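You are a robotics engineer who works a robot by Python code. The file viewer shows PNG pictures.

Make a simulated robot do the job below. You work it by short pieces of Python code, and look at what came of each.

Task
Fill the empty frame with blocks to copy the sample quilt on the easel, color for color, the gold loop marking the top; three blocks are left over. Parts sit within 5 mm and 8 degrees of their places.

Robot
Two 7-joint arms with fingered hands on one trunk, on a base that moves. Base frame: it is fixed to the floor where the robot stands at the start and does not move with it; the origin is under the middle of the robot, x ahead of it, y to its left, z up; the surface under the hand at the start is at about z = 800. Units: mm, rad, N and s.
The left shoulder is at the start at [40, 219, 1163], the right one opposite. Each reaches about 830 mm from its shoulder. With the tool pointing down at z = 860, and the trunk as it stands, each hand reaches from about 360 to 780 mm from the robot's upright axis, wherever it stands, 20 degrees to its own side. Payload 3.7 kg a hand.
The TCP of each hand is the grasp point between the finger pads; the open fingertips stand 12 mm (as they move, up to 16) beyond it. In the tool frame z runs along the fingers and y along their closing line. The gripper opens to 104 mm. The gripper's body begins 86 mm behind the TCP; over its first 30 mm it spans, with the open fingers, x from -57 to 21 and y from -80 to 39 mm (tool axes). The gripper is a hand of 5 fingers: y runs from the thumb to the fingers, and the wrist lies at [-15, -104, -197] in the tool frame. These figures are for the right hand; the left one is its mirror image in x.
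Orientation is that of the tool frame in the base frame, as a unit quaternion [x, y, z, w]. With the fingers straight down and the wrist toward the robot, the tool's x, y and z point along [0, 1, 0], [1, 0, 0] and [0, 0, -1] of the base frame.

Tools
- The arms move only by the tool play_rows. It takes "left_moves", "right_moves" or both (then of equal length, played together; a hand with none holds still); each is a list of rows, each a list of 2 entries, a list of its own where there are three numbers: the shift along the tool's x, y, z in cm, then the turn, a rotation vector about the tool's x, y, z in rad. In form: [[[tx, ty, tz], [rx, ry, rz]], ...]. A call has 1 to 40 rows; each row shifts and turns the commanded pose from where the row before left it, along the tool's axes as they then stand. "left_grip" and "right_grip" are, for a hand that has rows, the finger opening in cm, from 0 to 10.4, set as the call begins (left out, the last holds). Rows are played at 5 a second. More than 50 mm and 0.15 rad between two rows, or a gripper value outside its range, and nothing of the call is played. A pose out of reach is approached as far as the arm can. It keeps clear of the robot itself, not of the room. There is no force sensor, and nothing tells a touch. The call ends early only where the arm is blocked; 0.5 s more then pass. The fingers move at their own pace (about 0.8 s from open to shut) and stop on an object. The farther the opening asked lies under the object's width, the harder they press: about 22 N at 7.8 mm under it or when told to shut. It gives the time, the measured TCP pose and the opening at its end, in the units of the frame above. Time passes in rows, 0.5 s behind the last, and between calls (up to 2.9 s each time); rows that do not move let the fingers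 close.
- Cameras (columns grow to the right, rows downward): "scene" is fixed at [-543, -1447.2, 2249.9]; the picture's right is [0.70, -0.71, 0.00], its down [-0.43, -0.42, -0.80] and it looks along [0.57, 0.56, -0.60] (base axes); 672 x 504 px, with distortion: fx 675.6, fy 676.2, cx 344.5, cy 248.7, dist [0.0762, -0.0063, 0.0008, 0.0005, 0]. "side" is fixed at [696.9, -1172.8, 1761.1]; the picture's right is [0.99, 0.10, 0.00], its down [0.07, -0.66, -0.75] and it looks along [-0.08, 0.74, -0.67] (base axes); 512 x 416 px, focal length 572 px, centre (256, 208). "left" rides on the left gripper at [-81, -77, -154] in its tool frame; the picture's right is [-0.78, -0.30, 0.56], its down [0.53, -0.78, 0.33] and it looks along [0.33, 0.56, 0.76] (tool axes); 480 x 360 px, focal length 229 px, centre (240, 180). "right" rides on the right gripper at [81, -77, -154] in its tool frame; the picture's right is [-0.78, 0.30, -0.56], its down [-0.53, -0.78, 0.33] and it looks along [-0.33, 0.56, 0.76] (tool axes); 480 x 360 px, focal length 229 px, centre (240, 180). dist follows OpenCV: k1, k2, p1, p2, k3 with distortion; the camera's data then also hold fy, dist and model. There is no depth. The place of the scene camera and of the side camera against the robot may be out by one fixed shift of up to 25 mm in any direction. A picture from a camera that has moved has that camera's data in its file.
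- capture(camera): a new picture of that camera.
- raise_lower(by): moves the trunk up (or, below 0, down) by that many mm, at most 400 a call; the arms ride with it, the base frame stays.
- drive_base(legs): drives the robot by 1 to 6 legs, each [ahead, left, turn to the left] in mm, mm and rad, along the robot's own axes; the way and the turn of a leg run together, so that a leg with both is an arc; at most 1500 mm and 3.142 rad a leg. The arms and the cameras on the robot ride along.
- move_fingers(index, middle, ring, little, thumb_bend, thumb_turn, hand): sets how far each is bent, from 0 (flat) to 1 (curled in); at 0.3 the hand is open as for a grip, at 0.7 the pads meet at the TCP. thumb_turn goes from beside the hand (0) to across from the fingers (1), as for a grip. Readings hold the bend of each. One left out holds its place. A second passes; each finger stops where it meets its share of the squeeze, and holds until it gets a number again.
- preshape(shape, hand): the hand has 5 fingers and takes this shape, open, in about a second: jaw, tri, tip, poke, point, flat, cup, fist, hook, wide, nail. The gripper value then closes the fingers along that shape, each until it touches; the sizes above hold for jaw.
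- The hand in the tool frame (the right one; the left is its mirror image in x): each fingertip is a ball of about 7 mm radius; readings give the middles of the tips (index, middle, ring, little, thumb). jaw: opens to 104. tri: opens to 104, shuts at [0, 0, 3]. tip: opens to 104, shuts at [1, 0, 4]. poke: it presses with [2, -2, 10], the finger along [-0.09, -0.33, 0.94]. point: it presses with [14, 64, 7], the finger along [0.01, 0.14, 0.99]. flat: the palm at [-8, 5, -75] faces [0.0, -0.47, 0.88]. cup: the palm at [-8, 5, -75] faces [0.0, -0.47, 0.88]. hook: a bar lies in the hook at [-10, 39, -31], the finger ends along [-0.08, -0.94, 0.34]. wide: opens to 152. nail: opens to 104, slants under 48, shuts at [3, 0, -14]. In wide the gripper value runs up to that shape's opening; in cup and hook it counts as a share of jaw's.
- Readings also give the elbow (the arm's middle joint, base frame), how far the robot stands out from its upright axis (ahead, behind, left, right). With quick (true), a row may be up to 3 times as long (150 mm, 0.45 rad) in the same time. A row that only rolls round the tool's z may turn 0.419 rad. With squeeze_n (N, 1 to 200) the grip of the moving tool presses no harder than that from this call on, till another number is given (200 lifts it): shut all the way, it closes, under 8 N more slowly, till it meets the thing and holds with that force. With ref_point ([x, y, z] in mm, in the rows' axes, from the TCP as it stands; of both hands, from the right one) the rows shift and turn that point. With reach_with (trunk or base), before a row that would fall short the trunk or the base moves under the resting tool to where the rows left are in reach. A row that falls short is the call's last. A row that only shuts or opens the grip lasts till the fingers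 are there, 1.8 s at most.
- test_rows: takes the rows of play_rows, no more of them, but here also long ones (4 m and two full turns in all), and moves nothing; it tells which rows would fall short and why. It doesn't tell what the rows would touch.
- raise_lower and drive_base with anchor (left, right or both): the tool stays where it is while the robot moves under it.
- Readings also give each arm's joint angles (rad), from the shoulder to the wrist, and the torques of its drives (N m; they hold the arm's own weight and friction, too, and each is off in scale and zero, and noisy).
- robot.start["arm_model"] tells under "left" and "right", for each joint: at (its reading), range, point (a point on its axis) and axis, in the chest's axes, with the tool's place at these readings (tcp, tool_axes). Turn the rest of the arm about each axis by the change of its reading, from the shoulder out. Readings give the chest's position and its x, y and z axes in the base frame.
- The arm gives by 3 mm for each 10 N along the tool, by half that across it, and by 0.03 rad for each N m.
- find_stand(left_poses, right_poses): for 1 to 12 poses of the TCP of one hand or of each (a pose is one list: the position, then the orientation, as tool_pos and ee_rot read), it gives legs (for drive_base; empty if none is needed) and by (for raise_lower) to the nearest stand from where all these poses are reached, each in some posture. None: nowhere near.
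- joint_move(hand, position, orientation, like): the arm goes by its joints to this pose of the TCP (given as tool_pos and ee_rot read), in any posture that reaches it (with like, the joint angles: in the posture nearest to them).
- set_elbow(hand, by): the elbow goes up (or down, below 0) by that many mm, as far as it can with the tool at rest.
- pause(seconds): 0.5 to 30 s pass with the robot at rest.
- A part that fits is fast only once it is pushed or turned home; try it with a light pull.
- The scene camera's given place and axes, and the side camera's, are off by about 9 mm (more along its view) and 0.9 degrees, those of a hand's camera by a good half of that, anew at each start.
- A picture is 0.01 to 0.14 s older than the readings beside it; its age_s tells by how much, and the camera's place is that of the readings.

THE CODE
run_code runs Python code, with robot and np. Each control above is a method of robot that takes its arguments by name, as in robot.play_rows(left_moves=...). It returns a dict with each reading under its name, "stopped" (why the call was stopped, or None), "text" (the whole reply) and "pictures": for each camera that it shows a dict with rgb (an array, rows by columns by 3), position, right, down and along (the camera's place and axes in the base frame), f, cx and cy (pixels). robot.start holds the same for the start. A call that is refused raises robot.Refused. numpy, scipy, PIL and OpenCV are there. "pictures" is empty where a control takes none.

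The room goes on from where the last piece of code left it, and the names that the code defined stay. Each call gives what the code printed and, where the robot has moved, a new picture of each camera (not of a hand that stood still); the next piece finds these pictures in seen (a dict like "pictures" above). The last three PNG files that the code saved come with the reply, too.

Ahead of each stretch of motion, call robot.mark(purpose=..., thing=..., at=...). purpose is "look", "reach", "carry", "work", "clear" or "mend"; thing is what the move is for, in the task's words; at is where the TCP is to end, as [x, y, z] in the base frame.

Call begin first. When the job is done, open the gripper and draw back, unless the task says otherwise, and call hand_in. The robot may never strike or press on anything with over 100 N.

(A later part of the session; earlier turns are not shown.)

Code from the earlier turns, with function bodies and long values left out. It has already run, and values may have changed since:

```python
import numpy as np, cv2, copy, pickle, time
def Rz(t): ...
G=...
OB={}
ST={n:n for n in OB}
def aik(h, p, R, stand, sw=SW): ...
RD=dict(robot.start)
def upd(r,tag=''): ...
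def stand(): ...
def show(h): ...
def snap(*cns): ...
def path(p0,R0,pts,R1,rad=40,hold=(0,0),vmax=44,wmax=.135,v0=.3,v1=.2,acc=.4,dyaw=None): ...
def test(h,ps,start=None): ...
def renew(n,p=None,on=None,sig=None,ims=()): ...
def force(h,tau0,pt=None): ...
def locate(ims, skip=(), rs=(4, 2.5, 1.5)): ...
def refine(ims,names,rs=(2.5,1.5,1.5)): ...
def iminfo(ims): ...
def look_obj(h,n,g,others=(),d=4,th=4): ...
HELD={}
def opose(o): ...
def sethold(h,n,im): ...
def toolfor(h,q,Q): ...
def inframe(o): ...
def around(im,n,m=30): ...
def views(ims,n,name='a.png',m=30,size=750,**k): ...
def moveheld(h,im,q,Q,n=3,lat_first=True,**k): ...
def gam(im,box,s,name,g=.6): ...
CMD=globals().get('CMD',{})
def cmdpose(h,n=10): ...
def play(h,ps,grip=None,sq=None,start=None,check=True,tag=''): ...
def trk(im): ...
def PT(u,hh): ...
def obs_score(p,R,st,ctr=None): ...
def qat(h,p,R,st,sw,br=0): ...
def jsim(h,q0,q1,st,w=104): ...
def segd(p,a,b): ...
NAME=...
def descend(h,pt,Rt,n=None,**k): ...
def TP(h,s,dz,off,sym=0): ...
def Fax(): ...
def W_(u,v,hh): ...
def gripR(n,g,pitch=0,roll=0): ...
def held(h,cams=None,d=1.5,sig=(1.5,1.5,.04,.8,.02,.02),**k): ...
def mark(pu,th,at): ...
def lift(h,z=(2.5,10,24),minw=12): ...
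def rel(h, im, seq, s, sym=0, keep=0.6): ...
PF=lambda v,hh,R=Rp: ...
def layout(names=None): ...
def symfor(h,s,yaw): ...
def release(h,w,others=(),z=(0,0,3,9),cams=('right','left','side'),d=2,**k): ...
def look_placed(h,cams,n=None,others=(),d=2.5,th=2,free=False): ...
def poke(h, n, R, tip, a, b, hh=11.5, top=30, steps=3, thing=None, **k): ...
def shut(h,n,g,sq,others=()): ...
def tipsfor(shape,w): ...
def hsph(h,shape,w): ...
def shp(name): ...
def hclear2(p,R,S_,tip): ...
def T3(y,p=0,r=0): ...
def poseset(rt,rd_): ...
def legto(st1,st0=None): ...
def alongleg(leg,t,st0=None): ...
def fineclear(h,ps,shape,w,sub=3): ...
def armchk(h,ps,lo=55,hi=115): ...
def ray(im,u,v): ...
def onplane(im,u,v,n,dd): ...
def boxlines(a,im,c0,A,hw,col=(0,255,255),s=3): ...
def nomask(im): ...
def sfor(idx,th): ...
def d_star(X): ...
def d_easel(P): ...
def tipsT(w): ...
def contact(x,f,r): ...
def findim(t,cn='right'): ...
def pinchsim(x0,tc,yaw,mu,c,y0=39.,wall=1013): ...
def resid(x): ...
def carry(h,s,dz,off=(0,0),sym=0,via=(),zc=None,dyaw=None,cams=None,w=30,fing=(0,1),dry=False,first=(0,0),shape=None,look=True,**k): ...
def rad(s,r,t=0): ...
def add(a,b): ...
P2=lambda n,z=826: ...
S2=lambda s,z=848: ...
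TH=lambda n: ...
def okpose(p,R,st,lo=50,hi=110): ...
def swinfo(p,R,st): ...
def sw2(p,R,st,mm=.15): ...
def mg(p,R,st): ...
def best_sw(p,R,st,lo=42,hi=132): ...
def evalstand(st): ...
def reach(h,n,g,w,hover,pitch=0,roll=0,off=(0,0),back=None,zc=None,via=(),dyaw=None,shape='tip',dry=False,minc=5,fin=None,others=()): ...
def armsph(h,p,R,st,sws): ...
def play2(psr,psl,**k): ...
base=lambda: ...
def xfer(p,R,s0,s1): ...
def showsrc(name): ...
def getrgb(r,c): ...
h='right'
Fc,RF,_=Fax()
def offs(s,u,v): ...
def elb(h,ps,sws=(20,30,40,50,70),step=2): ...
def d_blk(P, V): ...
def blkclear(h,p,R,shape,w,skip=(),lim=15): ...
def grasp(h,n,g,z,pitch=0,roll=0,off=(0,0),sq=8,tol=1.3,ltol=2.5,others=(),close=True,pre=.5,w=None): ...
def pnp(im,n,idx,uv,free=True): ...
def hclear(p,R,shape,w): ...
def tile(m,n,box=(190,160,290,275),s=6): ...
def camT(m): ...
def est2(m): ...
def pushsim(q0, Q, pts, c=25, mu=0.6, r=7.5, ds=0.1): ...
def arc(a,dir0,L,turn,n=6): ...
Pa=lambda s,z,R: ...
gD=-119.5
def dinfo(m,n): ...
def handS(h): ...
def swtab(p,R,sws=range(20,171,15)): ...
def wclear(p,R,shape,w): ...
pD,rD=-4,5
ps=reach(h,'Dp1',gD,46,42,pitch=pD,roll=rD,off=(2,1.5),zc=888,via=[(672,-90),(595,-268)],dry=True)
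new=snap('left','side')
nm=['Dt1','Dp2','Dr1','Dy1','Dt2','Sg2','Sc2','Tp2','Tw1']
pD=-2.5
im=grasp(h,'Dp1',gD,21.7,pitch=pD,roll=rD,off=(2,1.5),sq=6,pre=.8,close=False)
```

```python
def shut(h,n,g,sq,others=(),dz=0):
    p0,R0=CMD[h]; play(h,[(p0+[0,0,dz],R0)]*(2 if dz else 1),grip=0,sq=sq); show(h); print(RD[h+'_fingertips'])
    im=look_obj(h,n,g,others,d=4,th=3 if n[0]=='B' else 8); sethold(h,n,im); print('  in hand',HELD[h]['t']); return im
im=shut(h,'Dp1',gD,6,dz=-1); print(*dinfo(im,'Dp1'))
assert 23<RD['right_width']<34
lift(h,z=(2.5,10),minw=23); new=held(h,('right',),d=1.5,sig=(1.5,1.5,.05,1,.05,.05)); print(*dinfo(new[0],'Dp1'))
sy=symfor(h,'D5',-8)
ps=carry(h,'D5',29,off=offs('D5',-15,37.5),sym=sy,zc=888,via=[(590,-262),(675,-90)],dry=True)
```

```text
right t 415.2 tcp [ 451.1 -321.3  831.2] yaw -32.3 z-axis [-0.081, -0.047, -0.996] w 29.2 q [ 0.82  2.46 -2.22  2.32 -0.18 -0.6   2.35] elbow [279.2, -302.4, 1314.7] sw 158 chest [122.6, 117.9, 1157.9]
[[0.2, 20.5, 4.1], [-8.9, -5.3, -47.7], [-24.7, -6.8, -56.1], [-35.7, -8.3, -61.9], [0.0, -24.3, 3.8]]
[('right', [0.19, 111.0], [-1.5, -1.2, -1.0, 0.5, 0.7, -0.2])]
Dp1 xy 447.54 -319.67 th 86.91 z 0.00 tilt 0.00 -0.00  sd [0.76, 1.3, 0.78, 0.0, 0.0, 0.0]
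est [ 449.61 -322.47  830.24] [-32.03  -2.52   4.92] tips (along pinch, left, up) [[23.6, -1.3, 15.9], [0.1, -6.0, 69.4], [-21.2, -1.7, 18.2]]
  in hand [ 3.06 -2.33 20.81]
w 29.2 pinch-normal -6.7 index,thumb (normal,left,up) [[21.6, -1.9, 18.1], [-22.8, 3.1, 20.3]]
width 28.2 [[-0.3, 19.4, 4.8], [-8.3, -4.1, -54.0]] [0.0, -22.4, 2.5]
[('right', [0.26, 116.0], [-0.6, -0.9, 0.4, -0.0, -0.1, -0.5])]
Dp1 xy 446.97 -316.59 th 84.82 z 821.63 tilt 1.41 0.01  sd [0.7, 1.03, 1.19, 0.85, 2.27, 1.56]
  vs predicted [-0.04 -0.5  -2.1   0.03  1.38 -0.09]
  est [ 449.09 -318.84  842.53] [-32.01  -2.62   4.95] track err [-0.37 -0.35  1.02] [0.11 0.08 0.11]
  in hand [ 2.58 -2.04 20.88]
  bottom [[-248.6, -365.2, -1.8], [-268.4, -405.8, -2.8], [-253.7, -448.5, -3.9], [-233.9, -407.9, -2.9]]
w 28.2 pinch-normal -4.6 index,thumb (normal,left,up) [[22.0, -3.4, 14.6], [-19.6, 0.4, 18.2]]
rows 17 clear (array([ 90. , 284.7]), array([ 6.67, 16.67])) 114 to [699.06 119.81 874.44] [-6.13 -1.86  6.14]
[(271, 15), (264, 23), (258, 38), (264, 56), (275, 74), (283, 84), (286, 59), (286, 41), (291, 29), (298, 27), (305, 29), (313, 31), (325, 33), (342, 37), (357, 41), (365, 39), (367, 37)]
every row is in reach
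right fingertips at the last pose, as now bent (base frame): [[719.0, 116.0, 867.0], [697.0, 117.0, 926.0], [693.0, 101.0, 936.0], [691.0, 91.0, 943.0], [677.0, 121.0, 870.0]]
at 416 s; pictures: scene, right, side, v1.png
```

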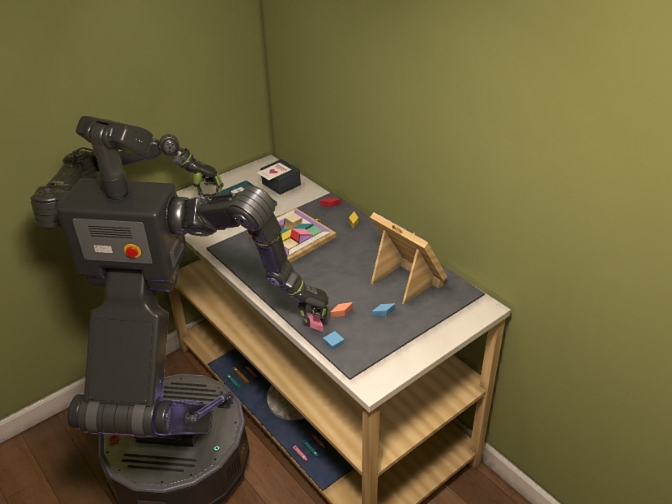

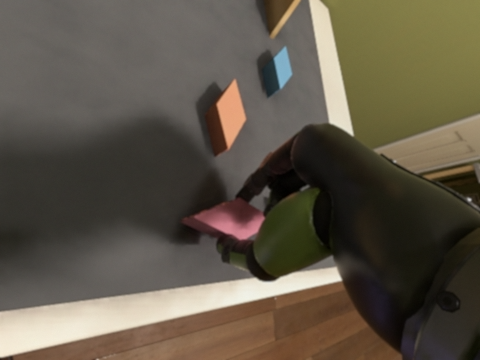

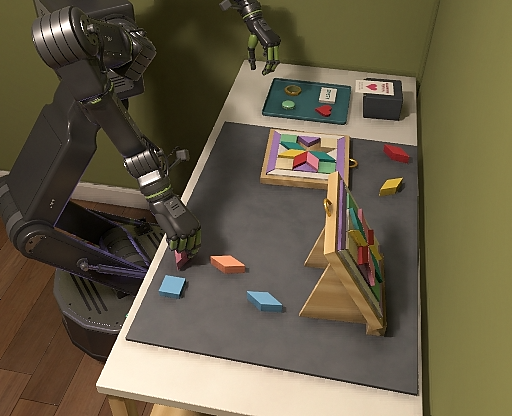

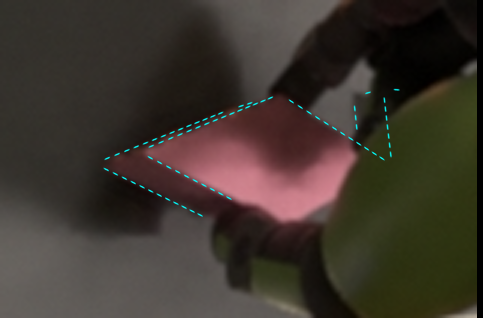

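```python
new=carry(h,'D5',29,off=offs('D5',-15.2,38.0),sym=sy,zc=888,via=[(590,-262),(675,-90)],sig=(1.5,1.5,.05,1,.05,.05)); print(*dinfo(new[0],'Dp1'))
```

```text
rows 17 clear (array([ 90. , 284.9]), array([ 6.67, 16.67])) 114 to [698.87 120.31 874.44] [-6.13 -1.86  6.14]
[(271, 15), (264, 23), (258, 38), (264, 56), (275, 74), (283, 83), (286, 59), (286, 41), (291, 29), (298, 27), (305, 29), (313, 31), (325, 33), (342, 37), (357, 41), (366, 39), (367, 37)]
right t 420.5 tcp [699.8 118.3 874.9] yaw -6.4 z-axis [-0.045, -0.099, -0.994] w 25.3 q [-0.92  2.39  0.36  2.02  1.07 -1.04  2.09] elbow [576.4, -65.1, 1289.5] sw 138 chest [124.5, 121.3, 1159.1]
[[-0.3, 19.4, 4.8], [-7.9, -2.1, -57.5], [-24.8, -4.6, -66.0], [-37.1, -5.7, -70.5], [-1.9, -21.5, 2.8]]
[('right', [0.36, 555.0], [1.2, 1.0, -0.9, 0.6, 0.7, -0.6]), ('left', [0.18, 477.0], [0.0, 0.7, 0.3, -1.0, -0.2, -0.7]), ('side', [0.23, 350.0], [0.0, 0.0, 0.0, 0.0, 0.0, 0.0])]
Dp1 xy 698.03 118.30 th 113.50 z 852.30 tilt -0.49 -0.18  sd [0.48, 0.91, 0.88, 0.62, 1.57, 1.19]
  vs predicted [-0.23 -1.72  2.88 -0.77 -0.68 -0.35]
  est [700.96 119.3  873.97] [-6.26 -2.04  5.97] track err [ 2.09 -1.02 -0.47] [ 0.18  0.16 -0.16]
  in hand [ 0.95 -2.03 21.78]
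  bottom [[-31.1, 73.2, 27.4], [-29.0, 28.0, 27.8], [4.5, -2.4, 28.2], [2.3, 42.8, 27.8]]
w 25.3 pinch-normal -7.5 index,thumb (normal,left,up) [[20.6, -2.1, 15.8], [-20.0, 1.8, 19.5]]
at 421 s; pictures: scene, right, side, v1.png
```

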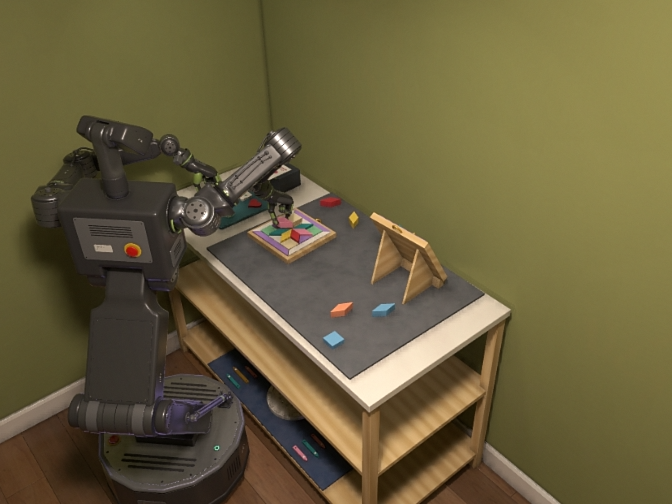

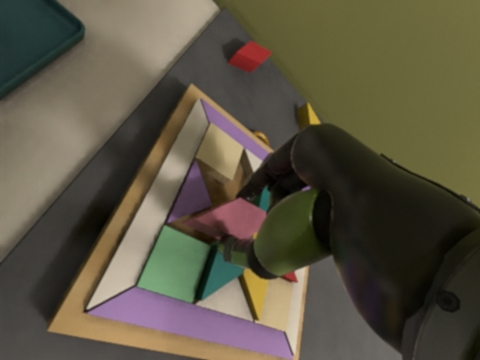

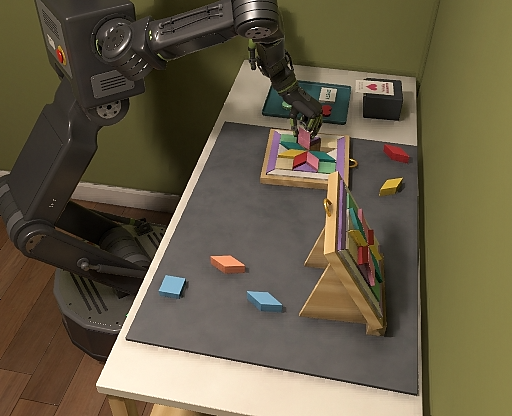

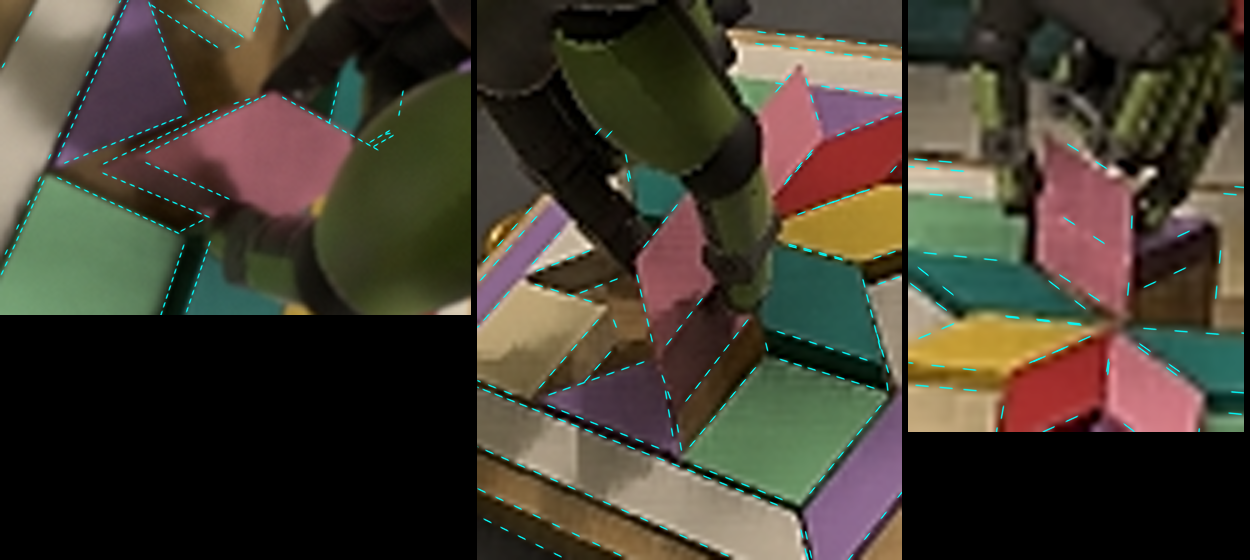

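```python
ps=rel(h,new[0],[(27,offs('D5',-15.2,38.0)),(25.5,offs('D5',-15.7,38.9))],'D5',sy,keep=.6)
play(h,ps); show(h)
new=held(h,d=1.2,sig=(1.5,1.5,.04,1,.03,.03))
```

```text
right t 421.2 tcp [697.5 122.4 871. ] yaw -9.1 z-axis [-0.059, -0.09, -0.994] w 25.4 q [-0.94  2.41  0.38  2.    1.1  -1.06  2.12] elbow [581.2, -60.1, 1289.0] sw 138 chest [124.6, 121.5, 1159.1]
[('right', [0.37, 581.0], [0.6, 0.1, 0.0, 0.8, -0.2, -0.9]), ('left', [0.18, 483.0], [0.0, 0.7, 0.2, -1.1, -0.3, -0.6]), ('side', [0.22, 348.0], [0.0, 0.0, 0.0, 0.0, 0.0, 0.0])]
Dp1 xy 696.21 121.48 th 109.08 z 849.33 tilt -0.12 0.84  sd [0.5, 0.79, 0.85, 0.63, 1.27, 1.06]
  vs predicted [ 1.26 -0.24 -1.75 -0.05  0.04  0.51]
  est [698.1  122.46 871.01] [-8.87 -2.57  5.72] track err [ 0.57 -0.68 -0.93] [ 0.02  0.48 -0.1 ]
  in hand [ 0.91 -0.75 21.76]
  bottom [[-30.0, 77.6, 25.0], [-31.4, 32.4, 25.1], [-0.4, -0.5, 24.7], [0.9, 44.7, 24.6]]
at 421 s; pictures: scene, right, side, v1.png
```

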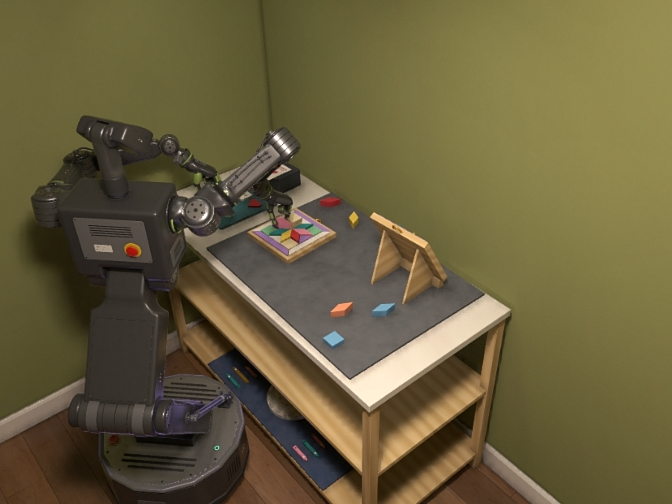

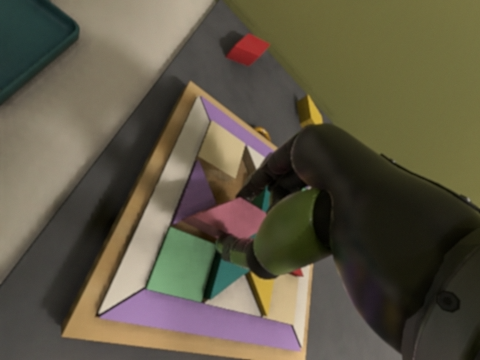

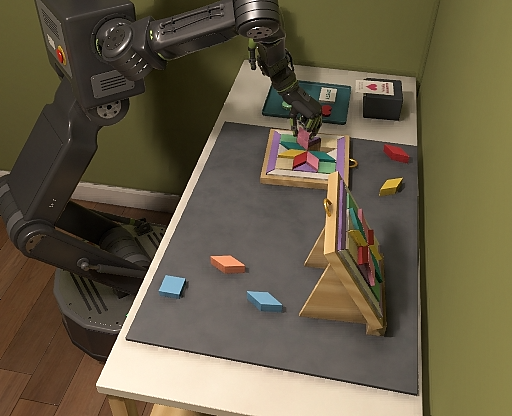

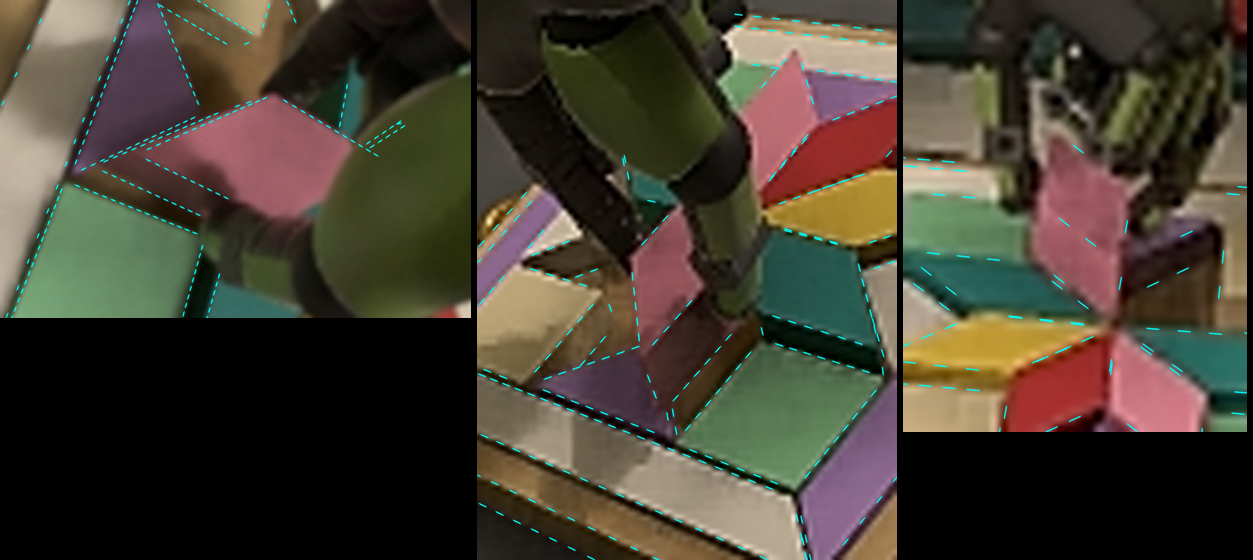

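```python
def relm(h,seq,dth=0):
    # shifts (frame axes) and a turn about the held block's centre, from the commanded pose
    p0,R0=CMD[h]; c=R0@HELD[h]['t']; out=[]
    for i,d in enumerate(seq):
        Q=Rz(np.radians(dth)); out.append((p0+RF@d+c-Q@c,Q@R0))
    return out
tau=np.array(RD[h+'_joint torques']); play(h,relm(h,[[-.2,.2,-2],[-.5,.3,-6],[-.6,.3,-7.5]],1.0)); show(h); print(force(h,tau)[0])
new=held(h,d=1.2,sig=(1.5,1.5,.03,1,.02,.02),others=('Dt2',)); layout(['Dt2'])
for dz in (6,5,4):
    p,R=TP(h,'D5',dz,offs('D5',-17,40.4),sy); print(dz,blkclear(h,p,R,handS(h),30,skip=('Dp1',),lim=6),blkclear(h,p,R,'tip',42,skip=('Dp1',),lim=6))
```

```text
right t 422.3 tcp [697.8 123.1 864.2] yaw -8.2 z-axis [-0.059, -0.091, -0.994] w 25.4 q [-0.96  2.41  0.38  2.    1.08 -1.04  2.12] elbow [580.8, -60.9, 1283.0] sw 138 chest [124.5, 121.4, 1159.1]
[ 0.83  0.35 -0.92]
[('right', [0.35, 568.0], [1.2, 1.1, -2.1, 0.6, -0.1, -2.4]), ('left', [0.18, 475.0], [-0.0, 0.7, 0.1, -1.2, -0.4, -0.6]), ('side', [0.23, 348.0], [0.0, 0.0, 0.0, 0.0, 0.0, 0.0])]
Dp1 xy 696.80 122.06 th 110.43 z 840.82 tilt 0.10 0.68  sd [0.48, 0.78, 0.72, 0.66, 0.97, 0.89]
  vs predicted [-0.28 -1.17  0.29  0.46  0.19 -0.23]
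Dt2 xy 671.81 98.85 th 153.54 z 0.00 tilt -0.00 -0.00  sd [0.4, 0.34, 0.77, 0.0, 0.0, 0.0]
  est [698.96 124.21 862.06] [-7.81 -2.65  5.68] track err [ 2.04  0.72 -2.38] [ 0.06  0.55 -0.04]
  in hand [-0.31 -0.86 21.43]
  bottom [[-30.4, 77.8, 16.6], [-30.7, 32.6, 16.5], [1.1, 0.5, 16.1], [1.4, 45.6, 16.2]]
Dt2 [[-76.8, 32.7], [-46.2, -0.5], [-1.0, -2.3], [-31.7, 30.9]]
6 {'Sg2': 1.5, 'Tp2': 2.9, 'Dt2': 5.7} {'Sg2': 2.3}
5 {'Sg2': 0.5, 'Tp2': 2.3, 'Dt2': 5.7} {'Sg2': 1.3}
4 {'Sg2': -0.5, 'Tp2': 1.8, 'Dt2': 5.7} {'Sg2': 0.3, 'Dt2': 6.0}
at 422 s; pictures: scene, right, side, v1.png
```

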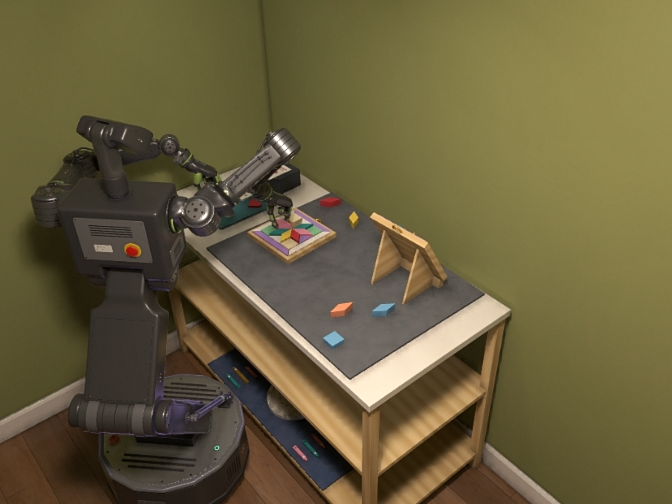

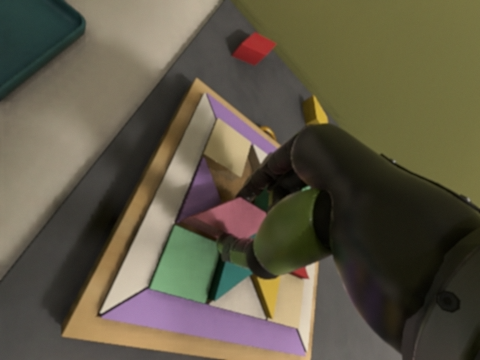

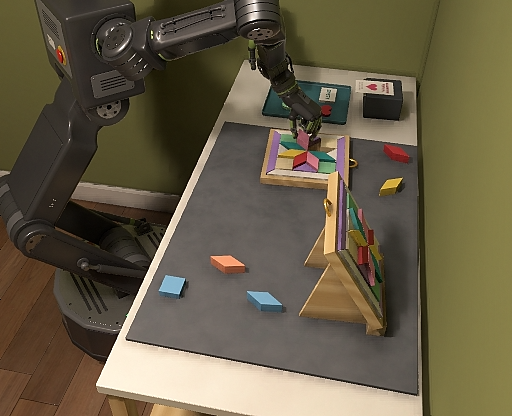

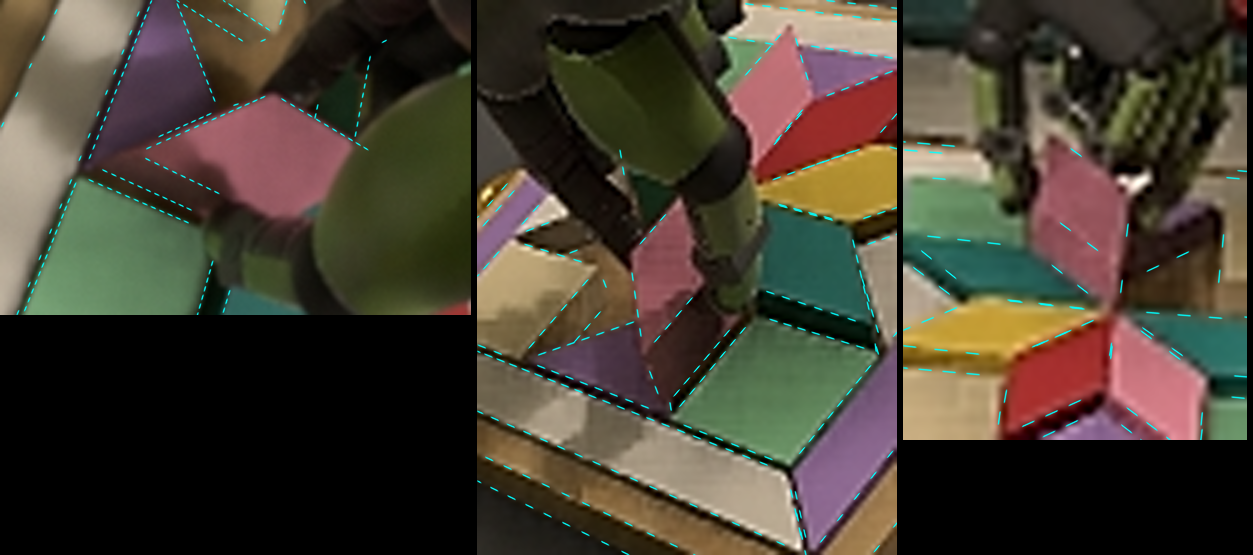

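```python
tau=np.array(RD[h+'_joint torques']); play(h,relm(h,[[-1.5,-.1,0],[-1.7,-.1,-3.5],[-2,.3,-8.5],[-2.5,.8,-10.5],[-2.6,.9,-10.7]],.6)); show(h); print(force(h,tau)[0])
new=held(h,d=1.2,sig=(1.5,1.5,.03,1,.02,.02))
```

```text
right t 423.5 tcp [694.4 124.5 855.4] yaw -7.2 z-axis [-0.051, -0.093, -0.994] w 25.4 q [-0.99  2.41  0.38  2.    1.04 -1.04  2.16] elbow [581.5, -56.1, 1278.5] sw 138 chest [124.5, 121.4, 1159.1]
[-0.5   0.56  1.74]
[('right', [0.35, 568.0], [0.9, 0.1, 0.1, -1.3, 0.5, -0.6]), ('left', [0.21, 436.0], [0.1, 0.6, 0.2, -1.0, -0.2, -0.5]), ('side', [0.23, 347.0], [0.0, 0.0, 0.0, 0.0, 0.0, 0.0])]
Dp1 xy 692.89 123.49 th 110.85 z 832.93 tilt -0.28 0.23  sd [0.54, 0.75, 0.75, 0.7, 0.99, 1.0]
  vs predicted [-0.43  1.05 -0.47 -1.37 -0.42 -0.1 ]
  est [695.31 124.61 855.54] [-6.95 -2.3   5.6 ] track err [0.99 0.12 1.8 ] [0.09 0.2  0.25]
  in hand [ 0.81 -1.36 22.71]
  bottom [[-34.6, 79.0, 8.3], [-34.6, 33.8, 8.5], [-2.6, 1.9, 8.6], [-2.6, 47.1, 8.3]]
at 424 s; pictures: scene, right, side, v1.png
```

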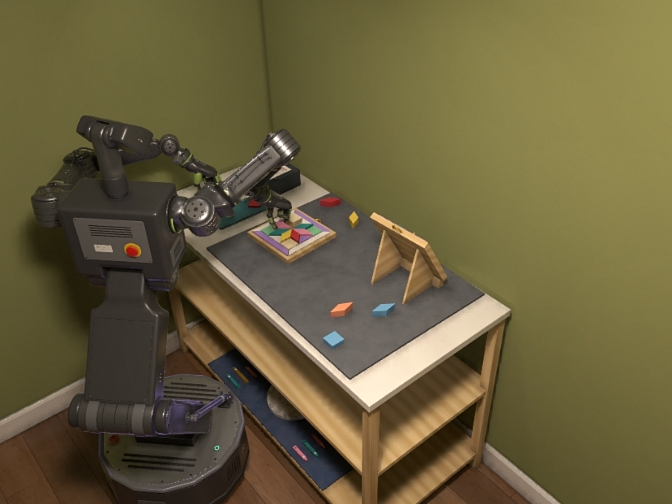

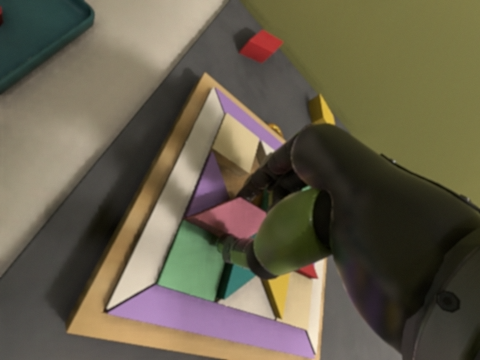

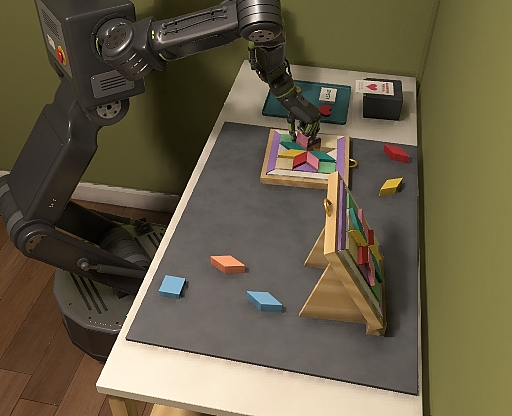

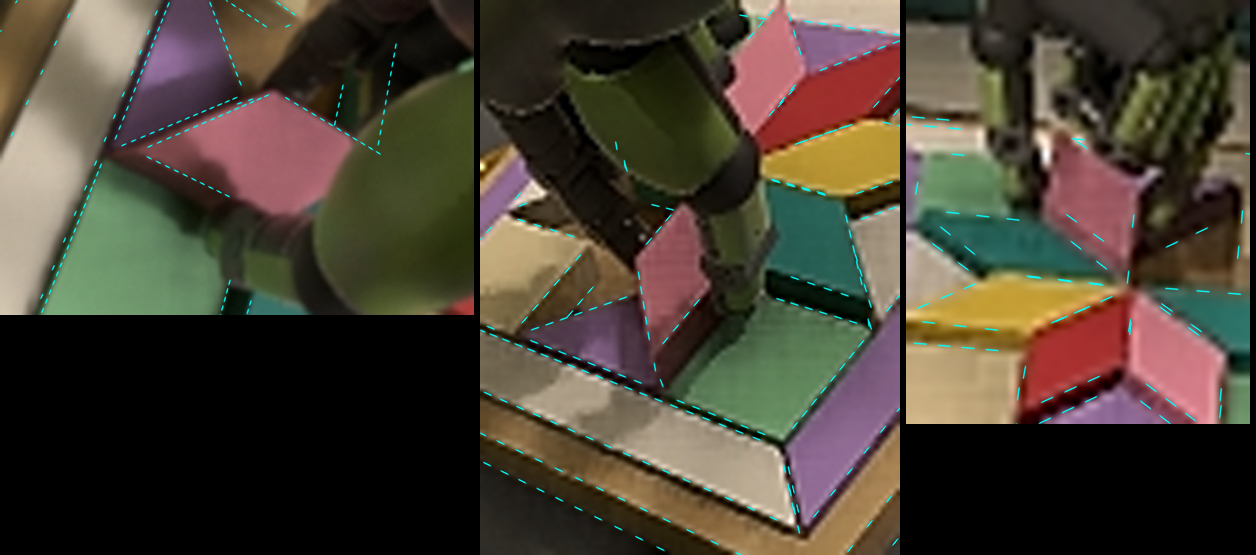

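```python
play(h,relm(h,[[.4,0,-1.8],[.5,0,-2.5]])); new=release(h,41,others=('Dt2','Tp2'),z=(0,0,4,13))
```

```text
right t 426.0 tcp [693.8 123.3 864.4] yaw -7.2 z-axis [-0.05, -0.092, -0.995] w 40.9 q [-0.96  2.4   0.38  2.01  1.06 -1.05  2.13] elbow [581.1, -59.8, 1280.3] sw 136 chest [124.3, 121.2, 1159.1]
[('right', [0.35, 568.0], [1.8, 0.7, -0.9, 0.9, 0.2, 1.3]), ('left', [0.19, 454.0], [0.0, 0.6, 0.1, -1.2, -0.4, -0.7]), ('side', [0.21, 350.0], [0.0, 0.0, 0.0, 0.0, 0.0, 0.0])]
Dp1 xy 693.53 123.18 th 110.30 z 0.00 tilt -0.00 -0.00  sd [0.19, 0.44, 0.44, 0.0, 0.0, 0.0]
Dp1 [[-33.6, 78.9], [-34.0, 33.7], [-2.3, 1.5], [-1.9, 46.6]]
Dt2 [[-77.5, 31.9], [-45.8, -0.3], [-0.7, -0.7], [-32.3, 31.5]]
Tp2 [[-32.5, 78.7], [-0.6, 46.7], [31.5, 78.6]]
  est [695.6  123.96 863.53] [-7.1  -2.33  5.6 ] track err [ 0.78 -0.51 -0.71] [0.09 0.23 0.1 ]
at 426 s; pictures: scene, right, side, v1.png
```

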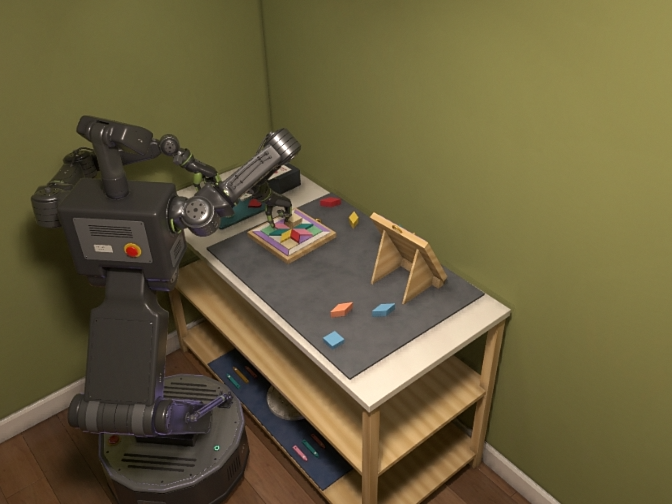

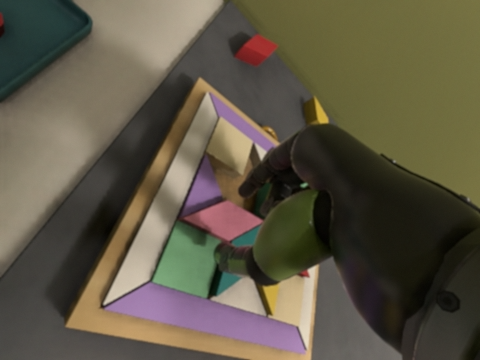

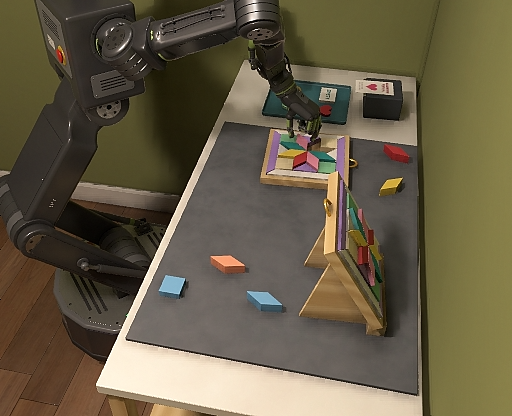

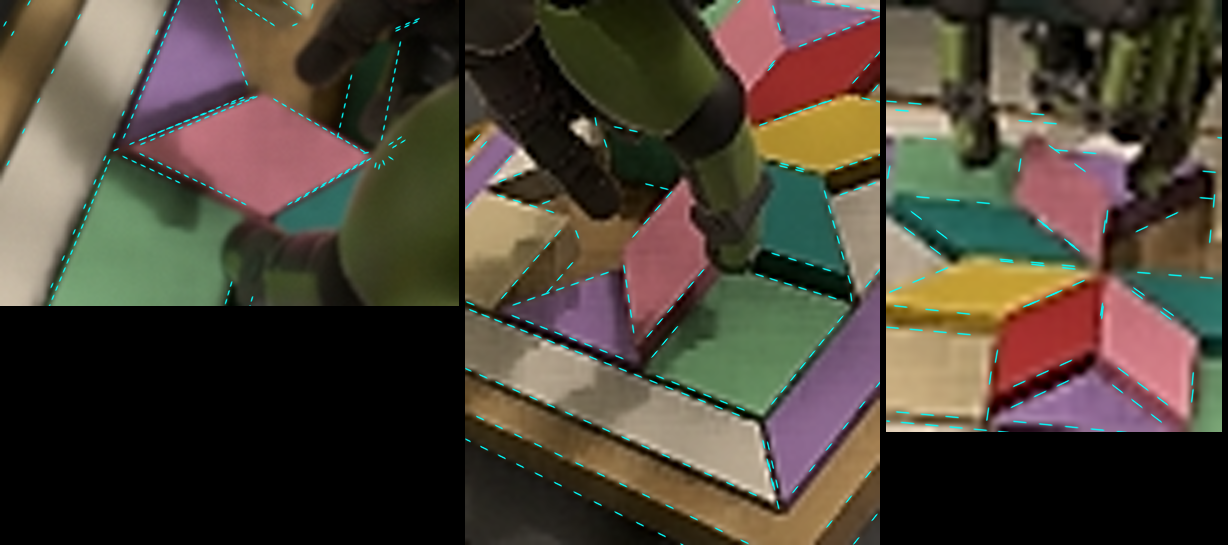

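```python
OB[ST['Dy2']]['p'][:3]=[932.2,-14,np.radians(-138.5)]
gB=119.5; pD,rD=4,0
for rol in (-8,0,8):
    R_=gripR('Dy2',gB,pD,rol); c_=np.r_[OB[ST['Dy2']]['p'][:2],G['zt']+21.7]; print(rol,wclear(c_,R_,'tip',46),np.round(best_sw(c_,R_,stand()),2),np.round(best_sw(W_(40,17,27),T3(-39.7,pD,rol),stand()),2))
ps=reach(h,'Dy2',gB,46,42,pitch=pD,roll=rD,off=(2,1.3),zc=886,dry=True)
for p,R in ps[::3]: print(p.round(),swtab(p,R))
print([blkclear(h,p,R,'tip',46,lim=10) for p,R in ps])
```

```text
-8 39.5 [538.56   1.14  42.   126.  ] [403.93   0.48  66.   120.  ]
0 38.0 [546.92   1.03  42.   126.  ] [425.78   0.42  84.   120.  ]
8 36.5 [557.45   0.93  42.   132.  ] [449.36   0.41  90.   126.  ]
rows 11 clear (array([200.6,  35.7]), array([11.67,  9.67]))
[(364, 36), (367, 43), (384, 48), (407, 54), (431, 62), (457, 71), (484, 82), (513, 96), (537, 104), (543, 100), (544, 98), (550, 90)]
right hand would fall short: row 10, 11 (row 10: joint 1 at its end (1 is at the shoulder); short by 5.0 mm and 0.0 rad; another posture of the arm reaches the last pose; with reach_with the robot looks for a place from which the rows are in reach)
right fingertips at the last pose, as now bent (base frame): [[962.0, -22.0, 849.0], [926.0, -20.0, 898.0], [917.0, -33.0, 906.0], [912.0, -43.0, 913.0
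[695. 124. 870.] m [0.04, 0.03, 0.07, 0.16, 0.29, 0.44, 0.38, 0.08, 0.11, -0.1, -0.31] cl [-10, 18, 60, 112, 148, 150, 145, 133, 114, 91, 66]
[769.  82. 886.] m [0.17, 0.17, 0.22, 0.31, 0.43, 0.58, 0.34, 0.16, 0.21, 0.02, -0.18] cl [11, 38, 77, 127, 151, 157, 153, 142, 125, 105, 82]
[872.  22. 886.] m [0.45, 0.46, 0.5, 0.57, 0.67, 0.8, 0.43, 0.04, 0.16, 0.14, -0.03] cl [47, 69, 101, 141, 150, 157, 155, 147, 135, 120, 104]
[935. -13. 856.] m [0.72, 0.73, 0.76, 0.81, 0.89, 0.99, 0.62, 0.21, -0.11, -0.05, -0.04] cl [73, 90, 114, 140, 145, 147, 149, 144, 137, 127, 116]
[{}, {}, {}, {}, {}, {}, {}, {}, {}, {}, {}]
at 426 s; pictures: scene, side
```

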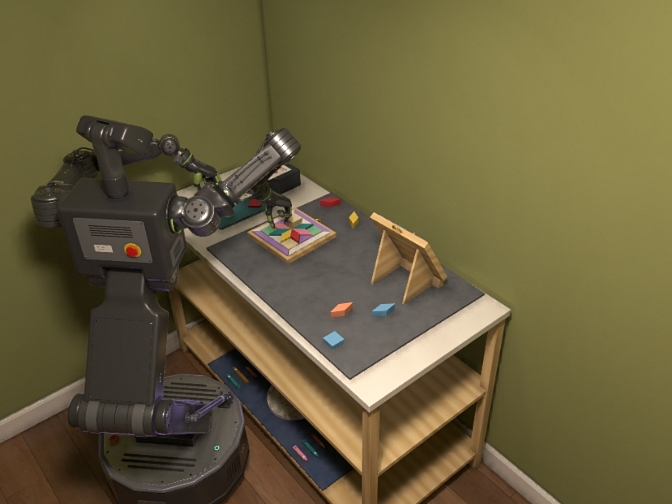

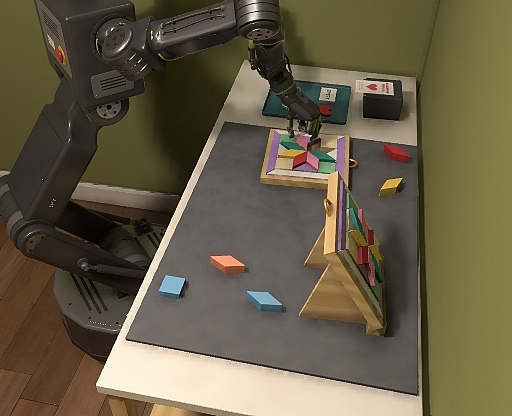

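```python
c_=np.r_[OB[ST['Dy2']]['p'][:2],G['zt']+21.7]; mark('reach',NAME['Dy'],c_)
r=upd(robot.set_elbow(hand='right',by=-150)); show(h); cmdpose(h)
ps=reach(h,'Dy2',gB,46,42,pitch=pD,roll=-4,off=(2,1.3),zc=886,dry=True)
```

```text
right t 427.1 tcp [693.8 124.5 864.5] yaw -7.2 z-axis [-0.051, -0.093, -0.994] w 40.9 q [-1.15  2.19  0.7   2.01  0.97 -1.28  1.98] elbow [590.6, -105.1, 1224.9] sw 120 chest [124.6, 120.5, 1160.1]
cmd right [695.13 124.13 864.1 ] [-7.11 -2.2   5.63] res 0.2 10
rows 11 clear (array([194.9,  36.5]), array([11.67,  9.67]))
[(365, 36), (367, 44), (384, 49), (406, 55), (429, 62), (454, 70), (481, 80), (509, 94), (532, 101), (538, 96), (539, 95), (546, 86)]
every row is in reach
right fingertips at the last pose, as now bent (base frame): [[962.0, -23.0, 849.0], [925.0, -24.0, 897.0], [915.0, -38.0, 904.0], [910.0, -48.0, 910.0], [908.0, -5.0, 846.0]]
at 427 s; pictures: scene, side
```

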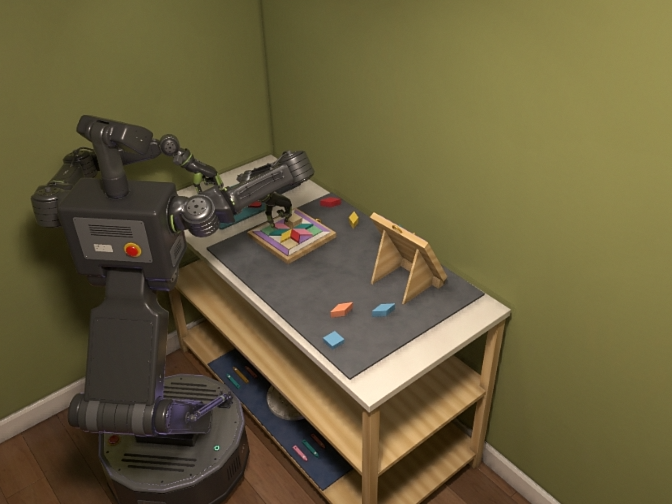

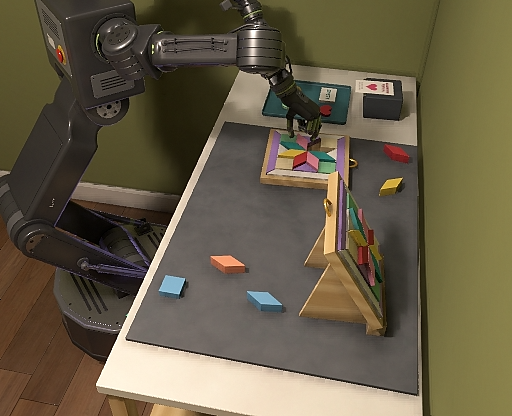

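```python
rD=-4
Rg=gripR('Dy2',gB,pD,rD); cg=np.r_[OB[ST['Dy2']]['p'][:2],G['zt']+21]; R7=T3(-39.7,pD,rD); c7=W_(40,17,26)
Rr=gripR('Dr2',-119.5,5,3); cr=np.r_[OB[ST['Dr2']]['p'][:2],G['zt']+21]; R6=T3(-53.7,5,3); c6=W_(17,40,31)
up=lambda p: np.r_[p[:2],884]
chain=ps+[(cg,Rg),(up(cg),Rg),(up(c7),R7),(c7,R7),(up(c7),R7),(up(cr),Rr),(cr,Rr),(up(cr),Rr),(up(c6),R6),(c6,R6)]
print(len(ps),test(h,chain)[:700])
```

```text
11 right hand would fall short: row 12, 17, 18, 19, 20, 21 (row 12: joint 1 at its end (1 is at the shoulder); short by 22.0 mm and 0.0 rad; another posture of the arm reaches the last pose; with reach_with the robot looks for a place from which the rows are in reach)
right fingertips at the last pose, as now bent (base frame): [[746.0, 99.0, 854.0], [720.0, 123.0, 902.0], [704.0, 118.0, 911.0], [695.0, 113.0, 918.0], [712.0, 145.0, 850.0]]
at 427 s; pictures: scene, side
```

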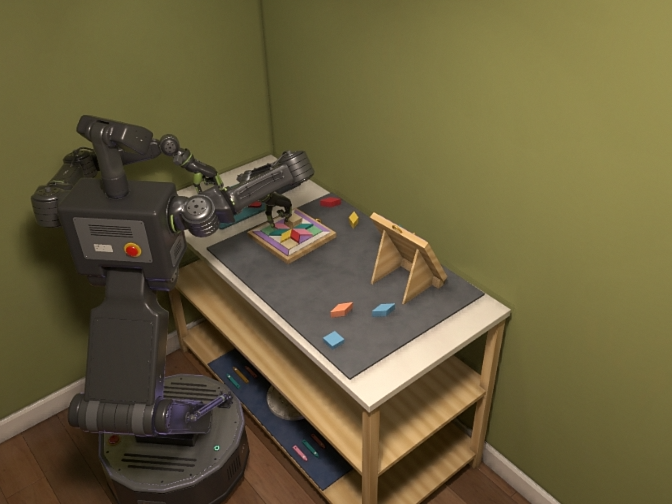

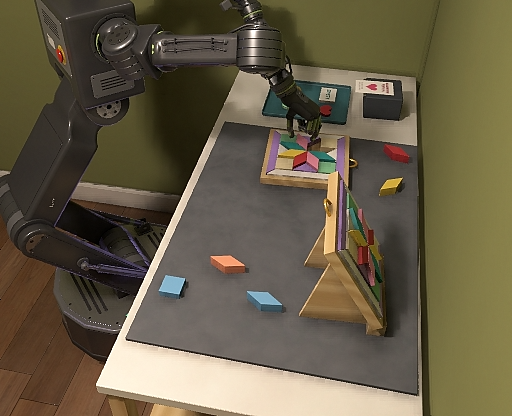

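```python
tail=[(cg,Rg),(up(cg),Rg),(up(c7),R7),(c7,R7),(up(c7),R7),(up(cr),Rr),(cr,Rr),(up(cr),Rr),(up(c6),R6),(c6,R6)]
p0,R0=CMD[h]
for via in ([(760,20)],[(740,-20)],[(720,-50)],[(700,-80)],[(680,-80)],[(720,-110)],[(680,-130)],[(660,-50)]):
    ps=path(p0,R0,[np.r_[p0[:2],890]]+[np.r_[v,890] for v in via]+[np.r_[cg[:2],890],cg+[0,0,21]],Rg,rad=[22]+[55]*len(via)+[28],hold=(25,12),v0=.15,v1=.12,acc=.35)
    print(via,len(ps),fineclear(h,ps,'tip',46)[0],test(h,ps+tail)[:130].replace('\n',' '))
```

```text
[(760, 20)] 11 [197.7  38.8] right hand would fall short: row 12, 17, 18, 19, 20, 21 (row 12: joint 1 at its end (1 is at the shoulder); short by 21.0 mm and 0
[(740, -20)] 12 [183.4  38.8] right hand would fall short: row 13, 18, 19, 20, 21, 22 (row 13: joint 1 at its end (1 is at the shoulder); short by 20.0 mm and 0
[(720, -50)] 13 [161.1  38.8] right hand would fall short: row 14, 19, 20, 21, 22, 23 (row 14: joint 1 at its end (1 is at the shoulder); short by 20.0 mm and 0
[(700, -80)] 14 [138.4  38.8] right hand would fall short: row 15, 20, 21, 22, 24 (row 15: joint 1 at its end (1 is at the shoulder); short by 20.0 mm and 0.0 r
[(680, -80)] 15 [141.6  38.8] every row is in reach right fingertips at the last pose, as now bent (base frame): [[746.0, 99.0, 854.0], [720.0, 124.0, 903.0], [
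[(720, -110)] 15 [110.9  38.8] every row is in reach right fingertips at the last pose, as now bent (base frame): [[746.0, 99.0, 854.0], [720.0, 124.0, 902.0], [
[(680, -130)] 16 [103.9  38.8] right hand would fall short: row 17, 22, 23, 24, 25, 26 (row 17: joint 1 at its end (1 is at the shoulder); short by 20.0 mm and 0
[(660, -50)] 14 [165.1  38.8] right hand would fall short: row 15, 20, 21, 22, 24 (row 15: joint 1 at its end (1 is at the shoulder); short by 20.0 mm and 0.0 r
at 427 s; pictures: scene, side
```

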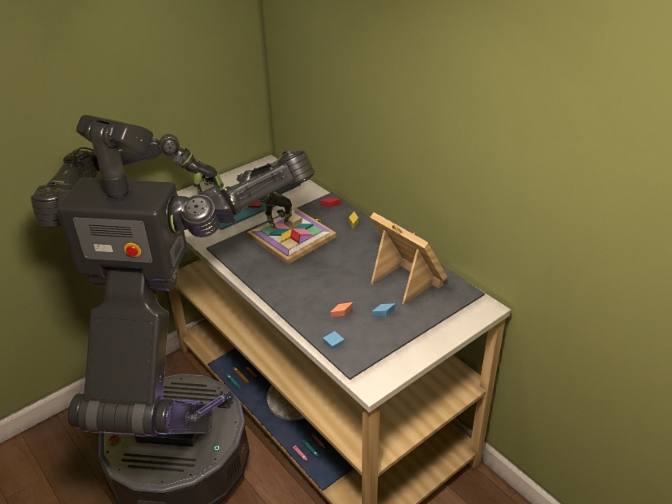

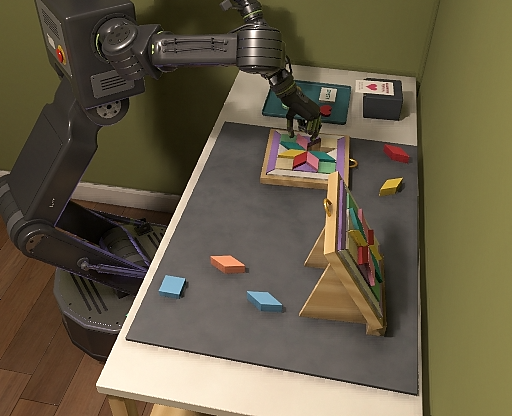

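```python
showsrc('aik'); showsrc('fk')
q0=np.array(RD['right_joint angles']); print(q0)
for z_ in (940,):
    a=aik(h,np.r_[900,0,z_],Rg,stand(),np.radians(np.array([60,80,100.]))); print(np.round(a['q'],2),np.round(a['m'],2))
```

```text
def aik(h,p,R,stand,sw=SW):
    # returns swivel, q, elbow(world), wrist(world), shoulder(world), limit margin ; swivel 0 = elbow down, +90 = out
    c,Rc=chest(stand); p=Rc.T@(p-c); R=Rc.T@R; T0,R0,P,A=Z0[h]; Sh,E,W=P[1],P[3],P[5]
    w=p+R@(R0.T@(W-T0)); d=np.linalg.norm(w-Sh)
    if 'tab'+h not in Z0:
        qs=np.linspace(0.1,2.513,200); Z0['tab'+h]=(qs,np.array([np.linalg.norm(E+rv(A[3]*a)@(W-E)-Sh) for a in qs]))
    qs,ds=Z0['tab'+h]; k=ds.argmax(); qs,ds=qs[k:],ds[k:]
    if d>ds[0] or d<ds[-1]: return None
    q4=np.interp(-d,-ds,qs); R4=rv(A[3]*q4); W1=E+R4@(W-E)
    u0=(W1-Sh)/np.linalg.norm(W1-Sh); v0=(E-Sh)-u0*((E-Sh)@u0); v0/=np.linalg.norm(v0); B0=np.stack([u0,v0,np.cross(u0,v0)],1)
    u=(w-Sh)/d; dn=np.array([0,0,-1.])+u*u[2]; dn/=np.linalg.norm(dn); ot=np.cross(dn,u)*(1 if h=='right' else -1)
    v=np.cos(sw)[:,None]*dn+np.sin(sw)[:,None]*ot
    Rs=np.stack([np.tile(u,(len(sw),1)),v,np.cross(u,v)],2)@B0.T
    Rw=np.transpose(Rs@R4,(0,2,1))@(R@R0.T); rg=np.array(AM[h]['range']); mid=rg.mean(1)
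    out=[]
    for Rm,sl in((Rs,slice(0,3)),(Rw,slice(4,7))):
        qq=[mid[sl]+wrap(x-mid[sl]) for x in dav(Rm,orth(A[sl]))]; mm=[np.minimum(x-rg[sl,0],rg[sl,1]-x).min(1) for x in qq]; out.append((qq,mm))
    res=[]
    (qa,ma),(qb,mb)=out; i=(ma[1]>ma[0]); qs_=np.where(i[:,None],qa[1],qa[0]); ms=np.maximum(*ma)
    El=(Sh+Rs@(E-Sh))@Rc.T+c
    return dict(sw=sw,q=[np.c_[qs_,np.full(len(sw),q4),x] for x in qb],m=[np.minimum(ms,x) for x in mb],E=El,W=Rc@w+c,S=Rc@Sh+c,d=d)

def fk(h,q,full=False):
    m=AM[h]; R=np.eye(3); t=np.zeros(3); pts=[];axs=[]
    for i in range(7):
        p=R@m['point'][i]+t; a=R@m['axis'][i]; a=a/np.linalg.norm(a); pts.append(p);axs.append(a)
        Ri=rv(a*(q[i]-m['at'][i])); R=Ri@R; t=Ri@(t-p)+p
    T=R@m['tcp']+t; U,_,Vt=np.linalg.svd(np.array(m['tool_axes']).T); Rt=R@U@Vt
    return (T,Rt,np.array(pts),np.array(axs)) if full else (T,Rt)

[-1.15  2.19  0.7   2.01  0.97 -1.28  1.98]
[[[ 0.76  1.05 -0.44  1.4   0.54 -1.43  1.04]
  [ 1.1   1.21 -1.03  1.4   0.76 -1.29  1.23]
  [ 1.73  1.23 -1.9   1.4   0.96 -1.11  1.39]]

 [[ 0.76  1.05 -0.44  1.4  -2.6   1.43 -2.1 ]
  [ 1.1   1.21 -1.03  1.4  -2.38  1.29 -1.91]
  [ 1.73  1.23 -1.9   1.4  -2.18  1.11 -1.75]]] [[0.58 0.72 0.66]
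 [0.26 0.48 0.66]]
at 427 s; pictures: none, as the robot has not moved
```

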